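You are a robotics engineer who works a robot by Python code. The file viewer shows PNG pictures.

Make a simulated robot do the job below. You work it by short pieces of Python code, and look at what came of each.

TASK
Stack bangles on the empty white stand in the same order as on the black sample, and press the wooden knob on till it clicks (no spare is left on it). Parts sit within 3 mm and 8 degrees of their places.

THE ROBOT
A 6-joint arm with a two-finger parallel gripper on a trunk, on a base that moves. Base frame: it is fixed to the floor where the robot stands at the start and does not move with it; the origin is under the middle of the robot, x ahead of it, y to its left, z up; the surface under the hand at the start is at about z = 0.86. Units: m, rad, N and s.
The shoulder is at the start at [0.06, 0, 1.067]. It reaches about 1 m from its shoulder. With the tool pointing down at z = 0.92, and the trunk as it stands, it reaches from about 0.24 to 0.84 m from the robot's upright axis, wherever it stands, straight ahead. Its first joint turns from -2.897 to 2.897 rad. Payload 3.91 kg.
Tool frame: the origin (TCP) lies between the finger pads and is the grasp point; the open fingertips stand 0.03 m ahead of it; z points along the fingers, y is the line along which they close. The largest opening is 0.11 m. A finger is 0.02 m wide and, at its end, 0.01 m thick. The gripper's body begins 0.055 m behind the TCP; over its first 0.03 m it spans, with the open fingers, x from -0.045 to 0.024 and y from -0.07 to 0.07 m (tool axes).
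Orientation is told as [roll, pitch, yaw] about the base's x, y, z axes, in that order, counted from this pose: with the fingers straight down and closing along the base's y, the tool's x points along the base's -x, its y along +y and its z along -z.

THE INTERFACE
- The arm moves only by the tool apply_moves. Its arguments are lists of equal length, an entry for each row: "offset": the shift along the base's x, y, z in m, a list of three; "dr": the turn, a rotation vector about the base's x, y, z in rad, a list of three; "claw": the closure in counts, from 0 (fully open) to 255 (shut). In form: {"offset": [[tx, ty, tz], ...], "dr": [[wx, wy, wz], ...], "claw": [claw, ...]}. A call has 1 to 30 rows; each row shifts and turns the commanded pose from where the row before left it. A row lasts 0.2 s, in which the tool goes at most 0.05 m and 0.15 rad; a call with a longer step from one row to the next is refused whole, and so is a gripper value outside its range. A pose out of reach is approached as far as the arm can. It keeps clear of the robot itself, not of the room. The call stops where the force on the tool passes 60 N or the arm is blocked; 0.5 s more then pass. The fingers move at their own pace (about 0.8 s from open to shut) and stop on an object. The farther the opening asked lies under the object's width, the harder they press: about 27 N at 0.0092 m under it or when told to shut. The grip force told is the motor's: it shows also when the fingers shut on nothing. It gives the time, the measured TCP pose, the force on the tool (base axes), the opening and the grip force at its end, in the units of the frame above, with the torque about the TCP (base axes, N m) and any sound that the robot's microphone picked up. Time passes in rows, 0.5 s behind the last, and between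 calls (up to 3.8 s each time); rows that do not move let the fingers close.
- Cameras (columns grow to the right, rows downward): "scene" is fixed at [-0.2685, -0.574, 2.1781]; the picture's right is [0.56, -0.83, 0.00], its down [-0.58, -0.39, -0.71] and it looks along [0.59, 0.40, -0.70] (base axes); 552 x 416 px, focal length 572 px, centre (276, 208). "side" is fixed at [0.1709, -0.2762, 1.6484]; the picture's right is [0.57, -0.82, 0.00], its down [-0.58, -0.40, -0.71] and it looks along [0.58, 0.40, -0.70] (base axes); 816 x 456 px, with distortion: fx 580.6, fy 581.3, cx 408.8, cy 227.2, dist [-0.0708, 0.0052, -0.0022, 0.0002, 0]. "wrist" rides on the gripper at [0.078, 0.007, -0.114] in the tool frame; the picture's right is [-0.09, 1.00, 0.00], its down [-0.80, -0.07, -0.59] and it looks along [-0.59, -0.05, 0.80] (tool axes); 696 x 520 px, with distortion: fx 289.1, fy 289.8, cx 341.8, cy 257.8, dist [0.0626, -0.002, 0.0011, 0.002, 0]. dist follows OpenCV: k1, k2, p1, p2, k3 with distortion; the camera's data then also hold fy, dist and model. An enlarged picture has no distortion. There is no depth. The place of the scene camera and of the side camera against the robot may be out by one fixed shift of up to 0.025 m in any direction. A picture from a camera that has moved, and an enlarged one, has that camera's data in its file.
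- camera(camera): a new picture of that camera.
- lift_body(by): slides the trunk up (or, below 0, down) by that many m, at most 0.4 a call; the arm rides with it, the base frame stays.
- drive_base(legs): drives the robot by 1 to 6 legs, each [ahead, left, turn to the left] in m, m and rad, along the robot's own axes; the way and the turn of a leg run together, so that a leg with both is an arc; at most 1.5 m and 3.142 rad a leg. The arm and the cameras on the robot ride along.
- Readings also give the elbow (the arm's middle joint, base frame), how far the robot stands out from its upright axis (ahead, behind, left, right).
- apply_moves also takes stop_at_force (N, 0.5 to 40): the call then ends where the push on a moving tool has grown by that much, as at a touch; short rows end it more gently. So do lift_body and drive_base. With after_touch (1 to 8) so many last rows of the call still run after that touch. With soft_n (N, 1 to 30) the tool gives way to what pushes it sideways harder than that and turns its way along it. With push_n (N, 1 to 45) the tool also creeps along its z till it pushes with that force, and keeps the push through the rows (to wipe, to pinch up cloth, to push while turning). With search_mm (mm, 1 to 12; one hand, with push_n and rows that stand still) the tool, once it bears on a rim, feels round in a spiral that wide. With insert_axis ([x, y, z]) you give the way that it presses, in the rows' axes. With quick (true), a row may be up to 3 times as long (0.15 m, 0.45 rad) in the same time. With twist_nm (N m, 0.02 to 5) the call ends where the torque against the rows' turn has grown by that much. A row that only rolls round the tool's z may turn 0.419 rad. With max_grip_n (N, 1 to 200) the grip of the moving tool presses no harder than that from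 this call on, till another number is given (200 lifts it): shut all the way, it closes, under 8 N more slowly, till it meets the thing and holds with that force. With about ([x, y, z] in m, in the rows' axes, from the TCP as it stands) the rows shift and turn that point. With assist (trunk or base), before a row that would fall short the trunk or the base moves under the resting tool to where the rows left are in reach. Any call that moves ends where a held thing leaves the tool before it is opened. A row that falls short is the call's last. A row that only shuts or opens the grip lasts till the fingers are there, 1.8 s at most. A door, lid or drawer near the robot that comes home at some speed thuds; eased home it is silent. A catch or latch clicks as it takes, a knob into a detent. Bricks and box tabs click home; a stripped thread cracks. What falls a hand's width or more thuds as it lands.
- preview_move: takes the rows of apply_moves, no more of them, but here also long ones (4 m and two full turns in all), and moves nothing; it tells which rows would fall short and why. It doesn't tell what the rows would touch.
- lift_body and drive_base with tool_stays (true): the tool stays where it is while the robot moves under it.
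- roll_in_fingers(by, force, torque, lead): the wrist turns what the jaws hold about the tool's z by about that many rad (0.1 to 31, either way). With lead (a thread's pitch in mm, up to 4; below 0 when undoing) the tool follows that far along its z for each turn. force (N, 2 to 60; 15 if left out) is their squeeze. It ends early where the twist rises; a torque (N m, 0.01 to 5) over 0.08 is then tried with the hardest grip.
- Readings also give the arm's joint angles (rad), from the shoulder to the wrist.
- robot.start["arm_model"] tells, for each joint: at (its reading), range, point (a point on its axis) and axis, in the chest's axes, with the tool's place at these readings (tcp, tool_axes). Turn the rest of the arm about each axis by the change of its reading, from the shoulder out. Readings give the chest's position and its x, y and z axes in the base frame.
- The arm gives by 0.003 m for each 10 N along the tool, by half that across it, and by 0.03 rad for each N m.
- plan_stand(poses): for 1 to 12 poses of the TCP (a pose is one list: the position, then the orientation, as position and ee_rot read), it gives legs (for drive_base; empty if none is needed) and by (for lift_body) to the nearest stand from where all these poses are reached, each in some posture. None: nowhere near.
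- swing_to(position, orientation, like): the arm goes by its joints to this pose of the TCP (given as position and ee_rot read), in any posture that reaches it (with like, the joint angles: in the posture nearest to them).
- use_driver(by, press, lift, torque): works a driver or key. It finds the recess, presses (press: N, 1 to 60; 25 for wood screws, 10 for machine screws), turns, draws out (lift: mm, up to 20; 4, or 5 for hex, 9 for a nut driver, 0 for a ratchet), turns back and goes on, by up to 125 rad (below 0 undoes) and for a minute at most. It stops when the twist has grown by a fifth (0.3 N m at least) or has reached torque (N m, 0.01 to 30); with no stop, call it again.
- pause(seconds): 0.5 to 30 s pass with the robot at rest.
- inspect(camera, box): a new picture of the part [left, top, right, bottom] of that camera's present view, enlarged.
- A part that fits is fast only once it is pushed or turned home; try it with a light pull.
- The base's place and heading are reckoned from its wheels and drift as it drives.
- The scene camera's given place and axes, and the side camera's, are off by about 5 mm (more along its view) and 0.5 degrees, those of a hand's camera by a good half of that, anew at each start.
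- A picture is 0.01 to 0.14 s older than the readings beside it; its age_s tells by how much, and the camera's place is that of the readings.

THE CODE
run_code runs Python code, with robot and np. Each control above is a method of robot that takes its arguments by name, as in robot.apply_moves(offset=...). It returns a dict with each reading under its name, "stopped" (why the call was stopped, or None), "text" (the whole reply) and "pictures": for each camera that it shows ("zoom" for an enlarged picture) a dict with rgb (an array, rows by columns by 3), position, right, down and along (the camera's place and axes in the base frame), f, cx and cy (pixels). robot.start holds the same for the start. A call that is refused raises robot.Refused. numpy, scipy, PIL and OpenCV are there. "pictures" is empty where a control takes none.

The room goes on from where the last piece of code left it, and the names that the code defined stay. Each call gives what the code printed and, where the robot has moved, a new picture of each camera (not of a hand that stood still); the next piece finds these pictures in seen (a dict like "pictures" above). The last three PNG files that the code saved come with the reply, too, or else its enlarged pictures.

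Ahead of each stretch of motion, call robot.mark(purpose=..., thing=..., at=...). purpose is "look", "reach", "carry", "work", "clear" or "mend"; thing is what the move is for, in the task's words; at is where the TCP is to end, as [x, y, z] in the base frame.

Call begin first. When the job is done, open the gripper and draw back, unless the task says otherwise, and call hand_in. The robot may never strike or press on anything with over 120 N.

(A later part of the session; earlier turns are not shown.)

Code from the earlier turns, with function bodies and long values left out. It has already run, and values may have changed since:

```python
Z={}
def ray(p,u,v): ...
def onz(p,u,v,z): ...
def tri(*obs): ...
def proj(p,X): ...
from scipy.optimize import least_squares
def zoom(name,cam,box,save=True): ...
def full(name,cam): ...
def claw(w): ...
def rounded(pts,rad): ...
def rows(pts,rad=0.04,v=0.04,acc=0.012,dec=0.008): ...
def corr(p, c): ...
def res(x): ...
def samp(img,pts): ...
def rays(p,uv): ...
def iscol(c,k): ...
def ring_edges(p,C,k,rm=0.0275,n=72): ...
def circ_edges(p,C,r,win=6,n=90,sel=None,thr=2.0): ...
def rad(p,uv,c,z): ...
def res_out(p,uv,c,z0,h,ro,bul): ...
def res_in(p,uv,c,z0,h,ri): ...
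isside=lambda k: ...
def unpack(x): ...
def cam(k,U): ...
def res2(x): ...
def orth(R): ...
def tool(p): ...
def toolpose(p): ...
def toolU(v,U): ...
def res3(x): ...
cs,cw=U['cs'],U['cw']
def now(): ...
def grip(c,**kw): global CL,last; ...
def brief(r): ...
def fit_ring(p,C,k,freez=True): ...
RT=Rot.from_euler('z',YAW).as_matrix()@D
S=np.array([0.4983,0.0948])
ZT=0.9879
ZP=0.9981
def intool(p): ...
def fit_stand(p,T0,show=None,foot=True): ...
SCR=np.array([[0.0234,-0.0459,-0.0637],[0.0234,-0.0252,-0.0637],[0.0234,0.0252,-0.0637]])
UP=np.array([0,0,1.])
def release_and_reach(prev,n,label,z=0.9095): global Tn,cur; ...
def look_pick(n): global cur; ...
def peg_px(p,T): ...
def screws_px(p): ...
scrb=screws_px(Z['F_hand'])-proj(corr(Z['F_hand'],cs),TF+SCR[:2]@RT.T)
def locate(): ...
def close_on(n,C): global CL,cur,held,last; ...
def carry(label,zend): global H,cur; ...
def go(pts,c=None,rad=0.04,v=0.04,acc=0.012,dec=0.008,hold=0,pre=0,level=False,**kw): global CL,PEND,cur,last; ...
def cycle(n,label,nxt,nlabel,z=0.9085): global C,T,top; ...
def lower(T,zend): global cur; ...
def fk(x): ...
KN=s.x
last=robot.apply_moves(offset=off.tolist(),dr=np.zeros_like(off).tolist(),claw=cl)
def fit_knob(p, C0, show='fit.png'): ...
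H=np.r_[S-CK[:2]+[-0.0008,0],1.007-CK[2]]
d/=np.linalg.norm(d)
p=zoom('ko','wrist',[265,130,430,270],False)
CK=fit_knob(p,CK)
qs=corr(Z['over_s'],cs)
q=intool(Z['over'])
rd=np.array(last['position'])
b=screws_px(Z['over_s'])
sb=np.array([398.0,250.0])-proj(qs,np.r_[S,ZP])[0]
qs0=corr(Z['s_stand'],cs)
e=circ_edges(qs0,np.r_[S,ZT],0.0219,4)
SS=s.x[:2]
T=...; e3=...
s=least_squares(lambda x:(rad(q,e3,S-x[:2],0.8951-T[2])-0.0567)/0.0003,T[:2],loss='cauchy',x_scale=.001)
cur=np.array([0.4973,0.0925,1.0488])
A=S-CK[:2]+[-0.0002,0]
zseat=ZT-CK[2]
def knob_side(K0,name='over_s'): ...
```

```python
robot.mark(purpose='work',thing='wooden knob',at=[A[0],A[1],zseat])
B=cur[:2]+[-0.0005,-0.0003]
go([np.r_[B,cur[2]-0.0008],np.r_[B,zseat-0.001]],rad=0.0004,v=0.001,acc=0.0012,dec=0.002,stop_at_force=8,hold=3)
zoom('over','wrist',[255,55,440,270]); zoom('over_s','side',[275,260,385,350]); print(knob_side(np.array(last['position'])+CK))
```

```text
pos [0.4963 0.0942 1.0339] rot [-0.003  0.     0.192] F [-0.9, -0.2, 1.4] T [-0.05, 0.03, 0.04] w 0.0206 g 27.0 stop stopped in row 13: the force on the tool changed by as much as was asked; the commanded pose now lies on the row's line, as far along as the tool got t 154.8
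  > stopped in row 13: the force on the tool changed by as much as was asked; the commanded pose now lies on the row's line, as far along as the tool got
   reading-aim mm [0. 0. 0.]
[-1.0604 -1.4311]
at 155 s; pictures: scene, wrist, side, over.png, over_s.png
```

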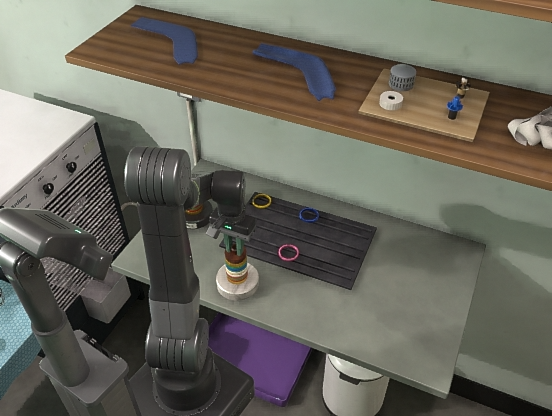

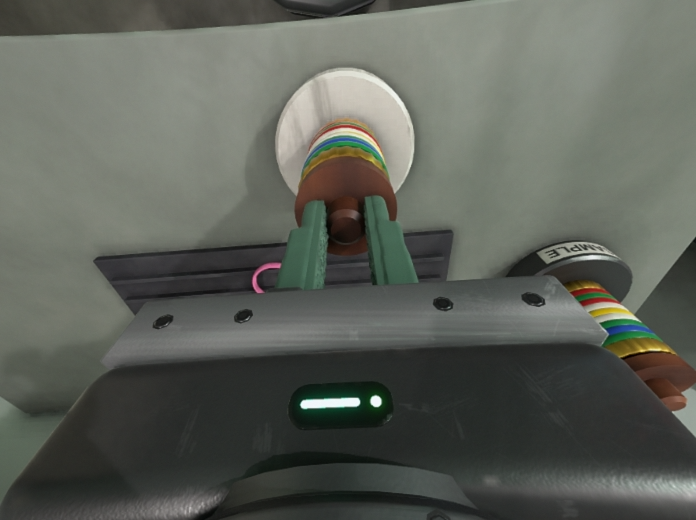

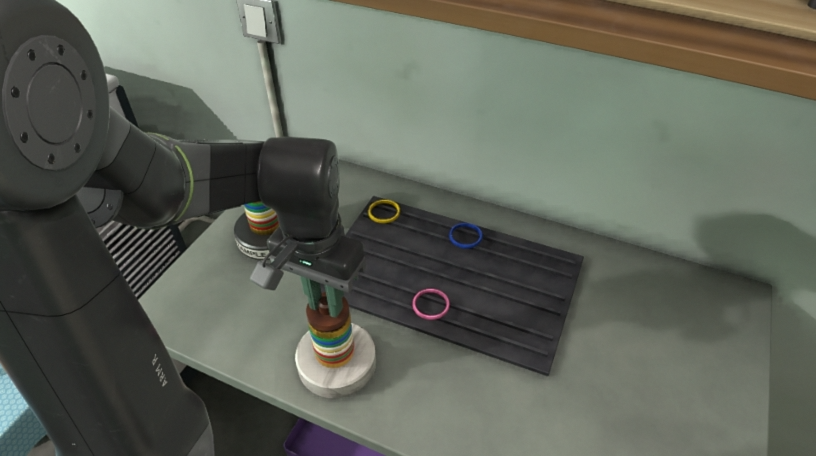

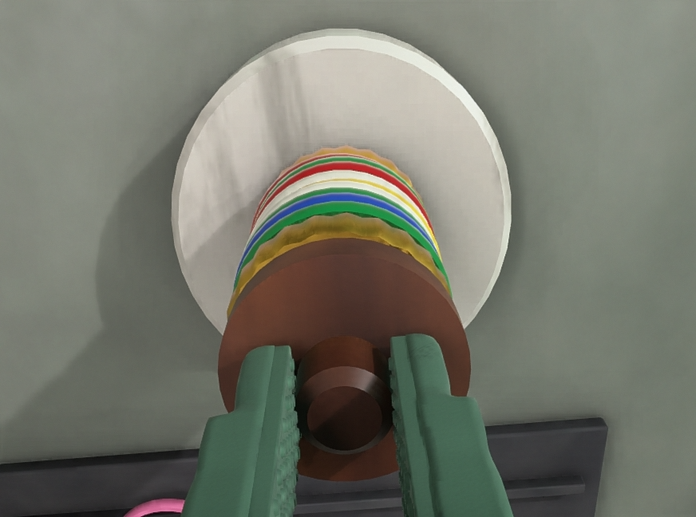

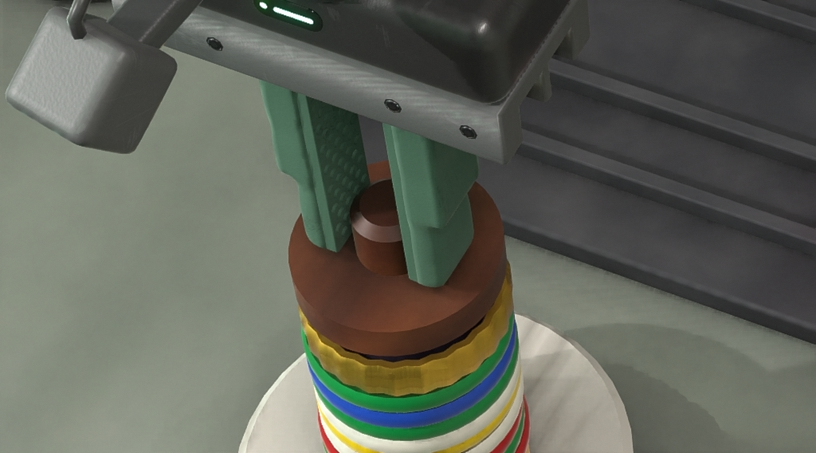

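```python
go([cur-UP*0.012],v=0.001,acc=0.002,dec=0.002,stop_at_force=28,hold=2)
print(last['text'])
zoom('over','wrist',[255,55,440,270]); zoom('over_s','side',[275,260,385,350]); print(knob_side(np.r_[SS,ZT]))
```

```text
pos [0.4956 0.0947 1.0286] rot [ 0.002 -0.007  0.192] F [-2.7, -1.2, 21.0] T [-0.03, 0.05, 0.02] w 0.0206 g 27.5 stop None t 157.9
  > mean force: [-2.29, -1.38, 20.41]
  > heard: snap
   reading-aim mm [-0.7  0.5  6.7]
time_s: 157.9
position: [0.4956, 0.0947, 1.0286]
ee_rot: [0.002, -0.007, 0.192]
contact_force: [-2.7, -1.2, 21.0]
mean force: [-2.29, -1.38, 20.41]
wrist_torque: [-0.03, 0.05, 0.02]
gripper_width: 0.0206
finger_force: 27.5
joint angles: [-0.476, 0.297, 0.0, 1.929, 0.0, 0.911, 0.284]
elbow: [0.2417, 0.0371, 1.4921]
joints allow a turn about the tool's z of: [2.618, -3.142]
trunk travel left (down, up): [-0.482, 0.058]
robot x, y, heading: [0.1131, 0.0008, 0.001]
stands out: [0.433, 0.28, 0.28, 0.28]
chest position: [0.11, 0.0008, 1.0671]
chest axes: [[1.0, -0.0009, 0.0008], [0.0009, 1.0, 0.0], [-0.0008, 0.0, 1.0]]
heard: snap
[-0.3806 -0.4914]
at 158 s; pictures: scene, wrist, side, over.png, over_s.png
```

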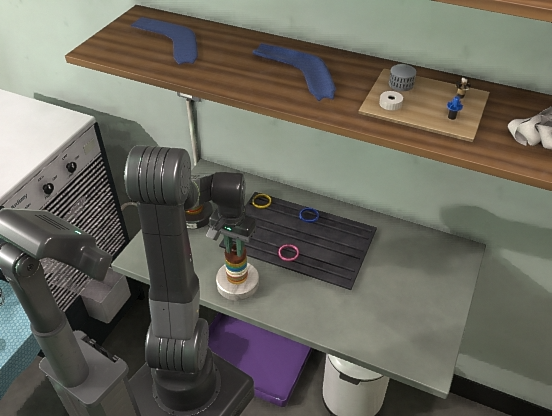

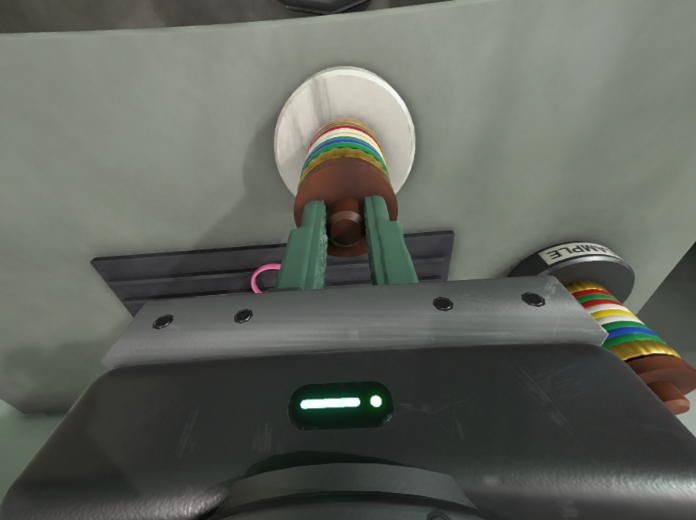

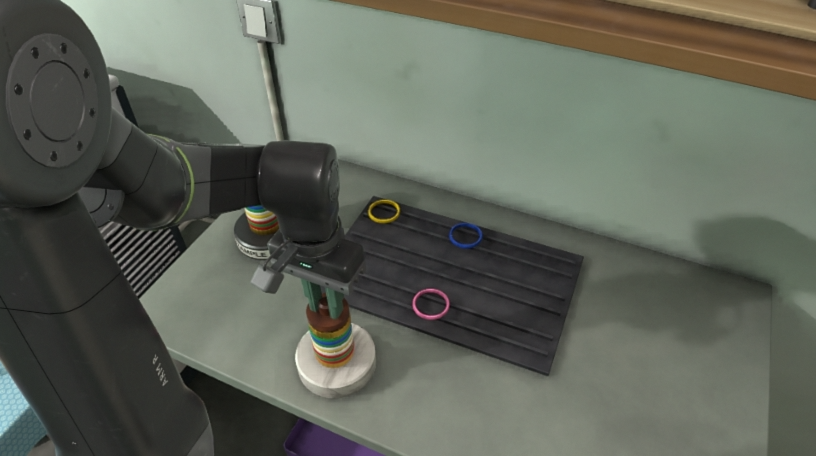

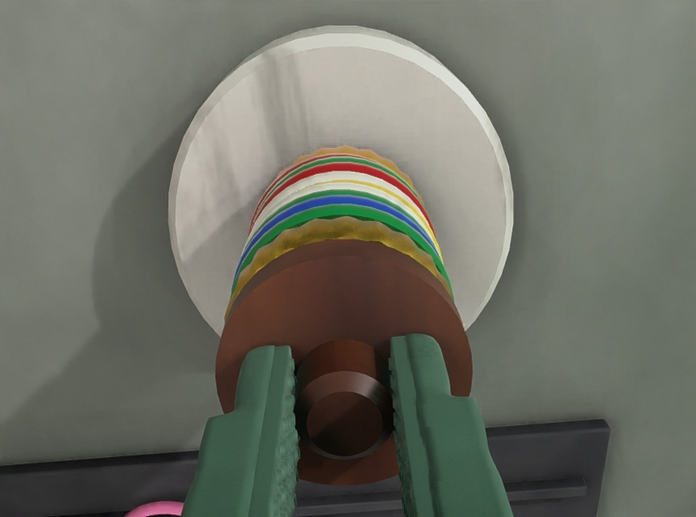

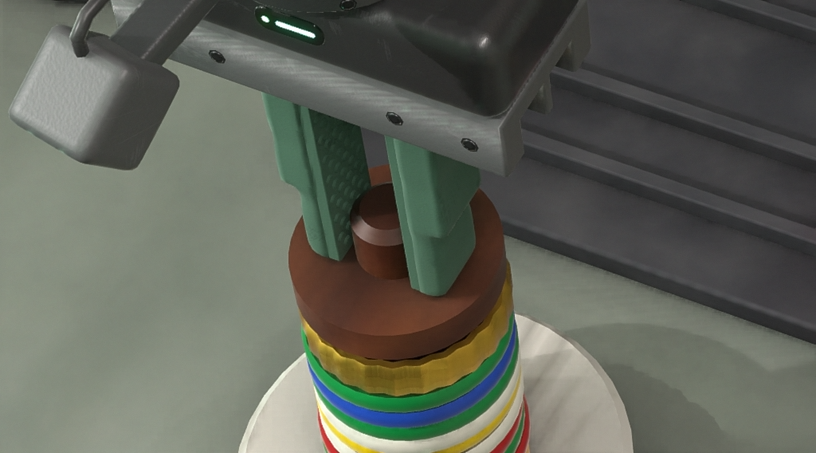

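```python
robot.mark(purpose='work',thing='wooden knob',at=(cur+UP*0.0078).tolist())
go([cur+UP*0.0078],v=0.002,acc=0.002,dec=0.001,hold=4)
zoom('over_s','side',[275,260,385,350]); print(knob_side(np.r_[SS,ZT]))
```

```text
pos [0.4957 0.0947 1.0286] rot [ 0.001 -0.003  0.192] F [-2.1, 2.3, 0.0] T [0.05, -0.07, 0.02] w 0.0206 g 27.0 stop None t 160.0
  > mean force: [-2.64, 1.6, -0.06]
   reading-aim mm [-0.6  0.5 -1.1]
[-0.366  -0.5063]
at 160 s; pictures: scene, wrist, side, over_s.png
```

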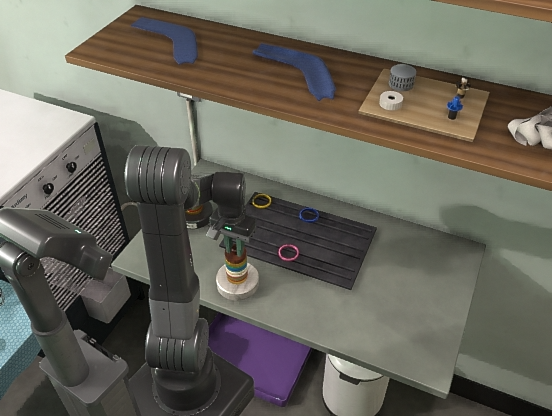

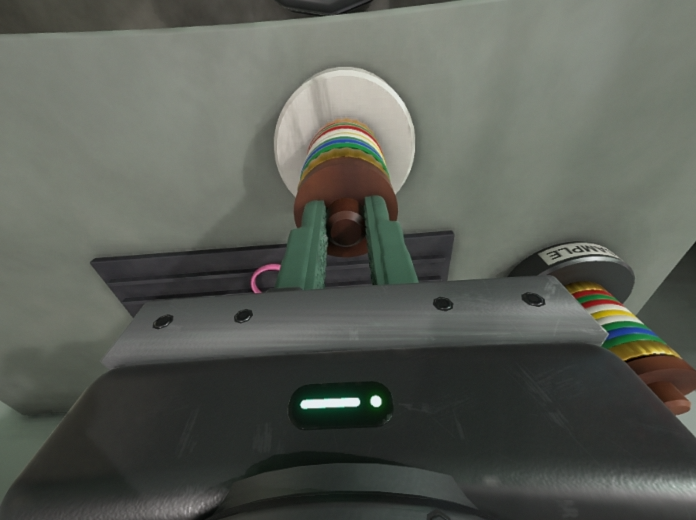

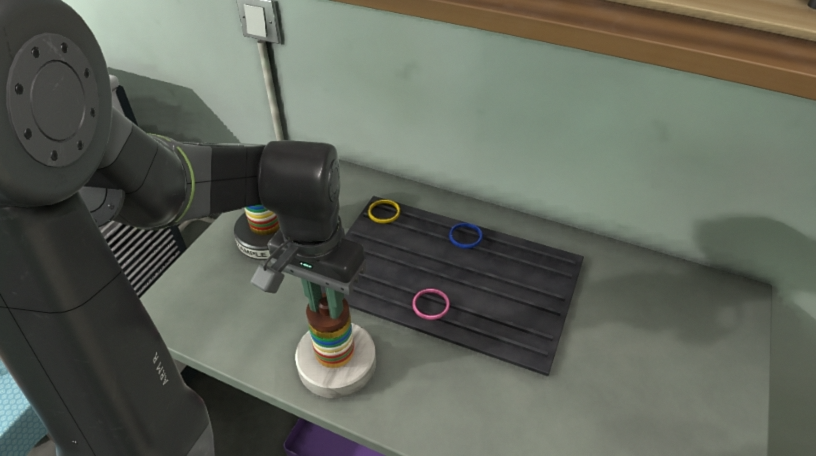

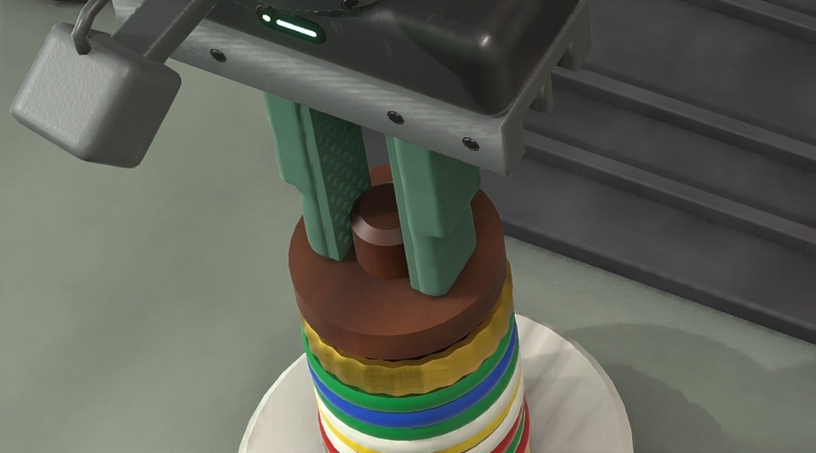

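```python
robot.mark(purpose='work',thing='wooden knob',at=(cur+UP*0.0015).tolist())
go([cur+UP*0.0015],v=0.001,acc=0.002,dec=0.002,hold=4)
zoom('over_s','side',[275,260,385,350]); print(knob_side(np.r_[SS,ZT]))
```

```text
pos [0.4971 0.0957 1.0301] rot [ 0.002 -0.001  0.192] F [-2.7, 1.6, -5.6] T [0.07, 0.06, 0.04] w 0.0206 g 26.7 stop None t 161.3
  > mean force: [-2.49, 0.93, -5.48]
   reading-aim mm [ 0.8  1.5 -1.1]
[ 0.1851 -0.5142]
at 161 s; pictures: scene, wrist, side, over_s.png
```

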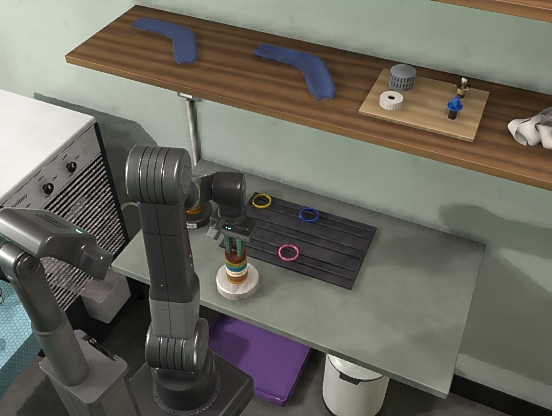

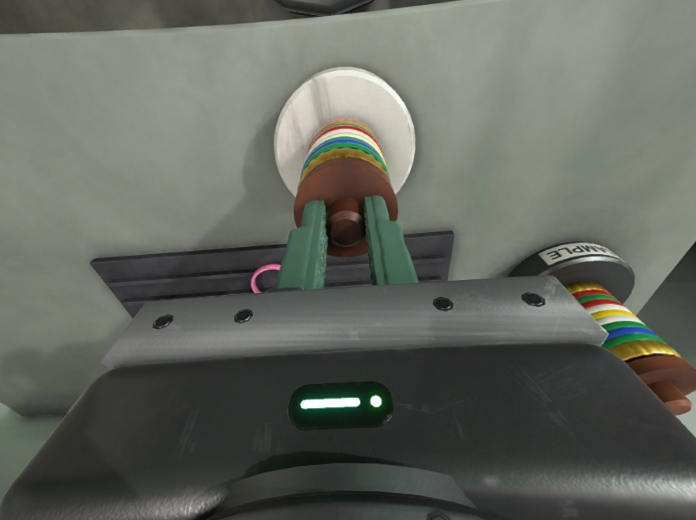

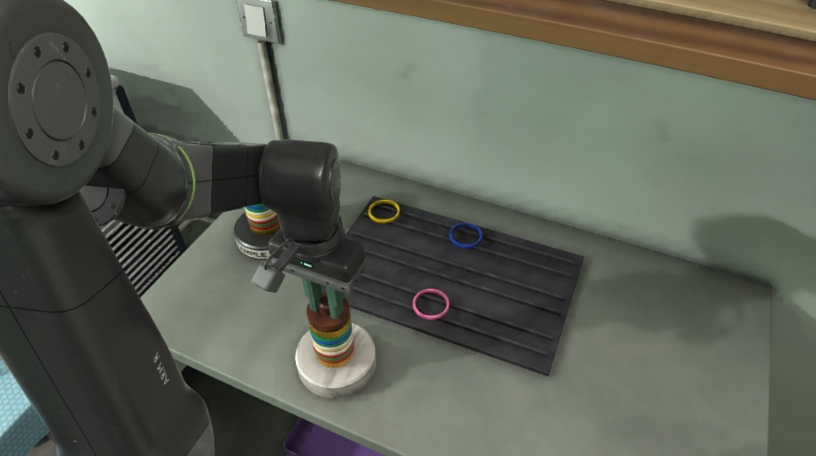

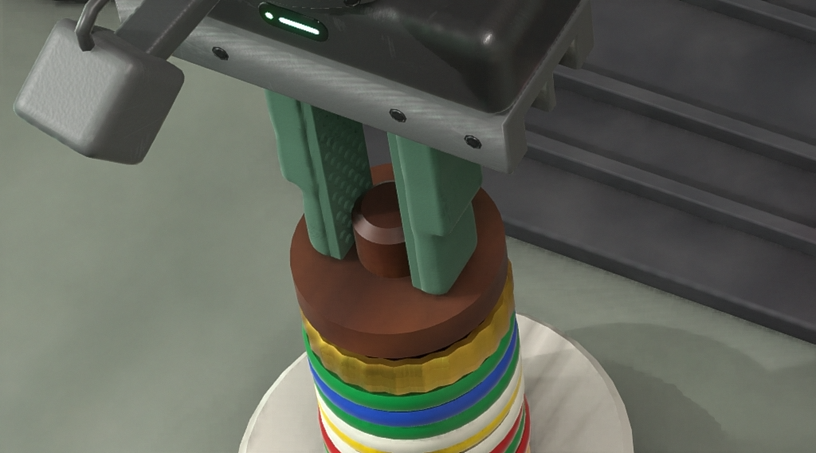

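```python
E_=np.array([0.45,0.12,1.15])
robot.mark(purpose='clear',thing='wooden knob',at=E_.tolist())
grip(0)
go([cur+UP*0.07,E_],rad=0.035)
zoom('fin_w','wrist',[270,110,410,260]); zoom('fin_s','side',[280,285,390,400]); zoom('fin_c','scene',[165,165,385,305])
print('knob off axis at seat height, mm',knob_side(np.r_[SS,ZT],'fin_s'))
p=corr(Z['fin_s'],cs); v=p['position'][:2]-S; v/=np.linalg.norm(v)
zs=np.arange(0.894,1.002,0.001); col=samp(p['rgb'].astype(float),proj(p,np.c_[np.tile(S+v*0.0293,(len(zs),1)),zs]))
print(' '.join(f"{z*1000:.0f}{''.join(k for k in 'rgbyGw' if iscol(cc,k))}" for z,cc in zip(zs,col)))
```

```text
pos [0.4972 0.0957 1.0304] rot [ 0.001 -0.003  0.192] F [0.4, 0.1, -0.3] T [0.0, -0.01, 0.0] w 0.11 g 0.0 stop None t 163.1
  > mean force: [-0.5, 0.34, -0.14]
pos [0.4514 0.1206 1.1499] rot [ 0.001 -0.003  0.192] F [-0.1, 0.2, 0.2] T [-0.01, 0.0, 0.01] w 0.11 g 0.0 stop None t 165.7
   reading-aim mm [ 1.4  0.6 -0.1]
knob off axis at seat height, mm [-0.3252 -0.4892]
894w 895 896 897G 898yG 899yG 900yG 901yG 902yG 903yG 904yG 905yG 906yG 907yG 908yG 909 910r 911r 912r 913r 914r 915 916 917 918g 919g 920g 921g 922 923G 924r 925r 926r 927r 928r 929r 930 931w 932w 933w 934w 935w 936w 937 938G 939yG 940yG 941yG 942yG 943 944w 945w 946w 947w 948w 949w 950 951g 952g 953g 954g 955g 956 957b 958b 959b 960b 961b 962b 963b 964 965g 966g 967g 968g 969g 970g 971 972yG 973yG 974yG 975yG 976yG 977yG 978yG 979yG 980yG 981yG 982yG 983yG 984yG 985G 986G 987 988 989G 990G 991G 992G 993G 994G 995G 996G 997G 998G 999G 1000G 1001G
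at 166 s; pictures: scene, wrist, side, fin_w.png, fin_s.png, fin_c.png
```

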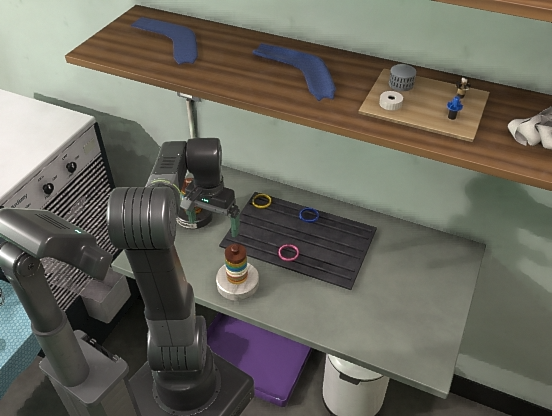

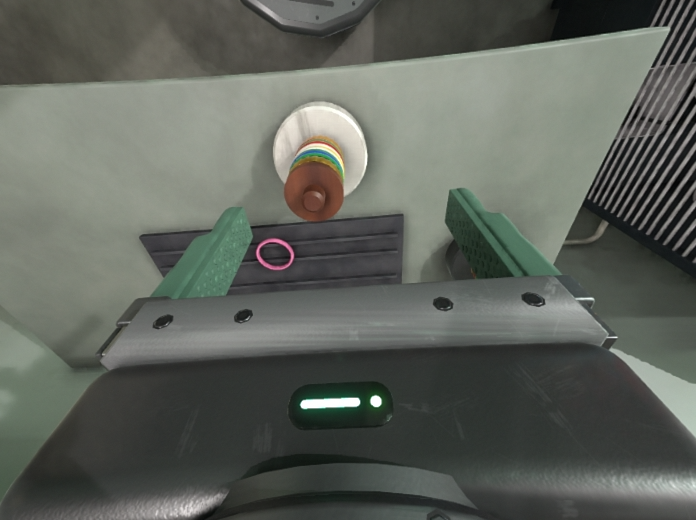

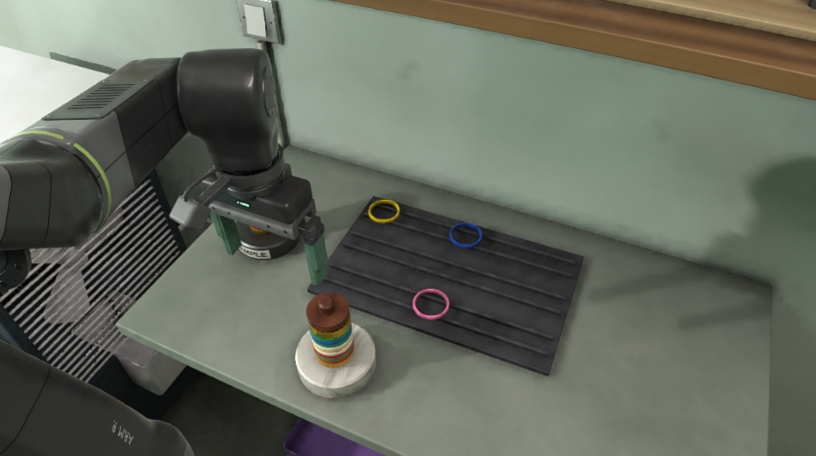

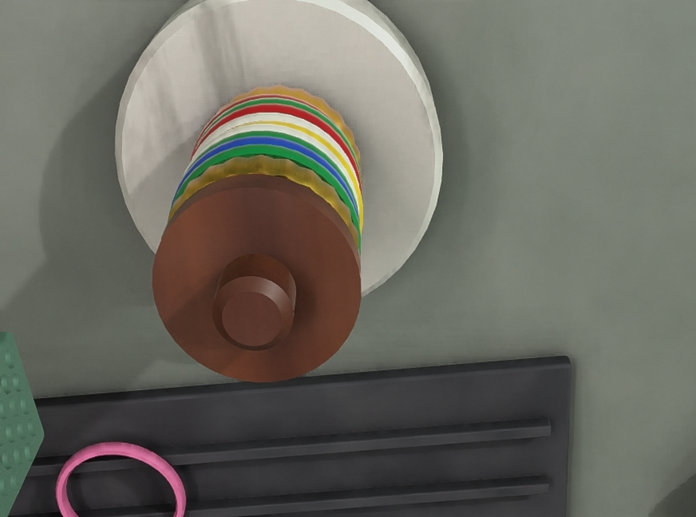

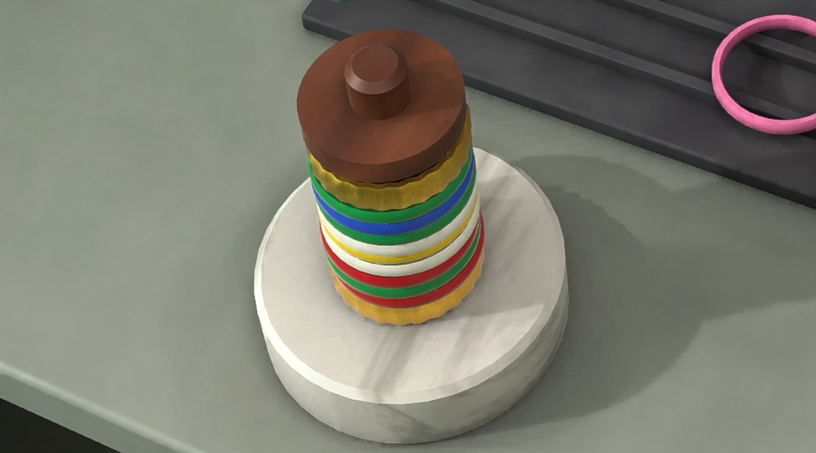

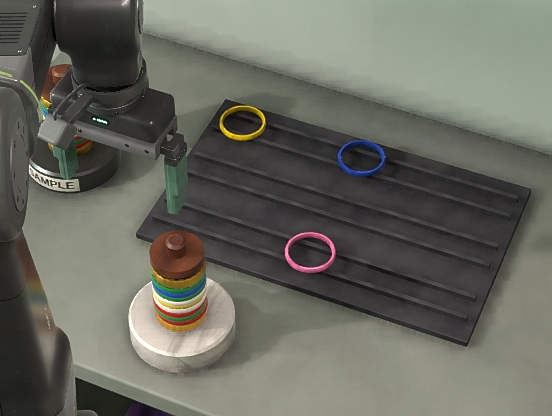

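Request:
hand_in()

```text
Handed in.
```

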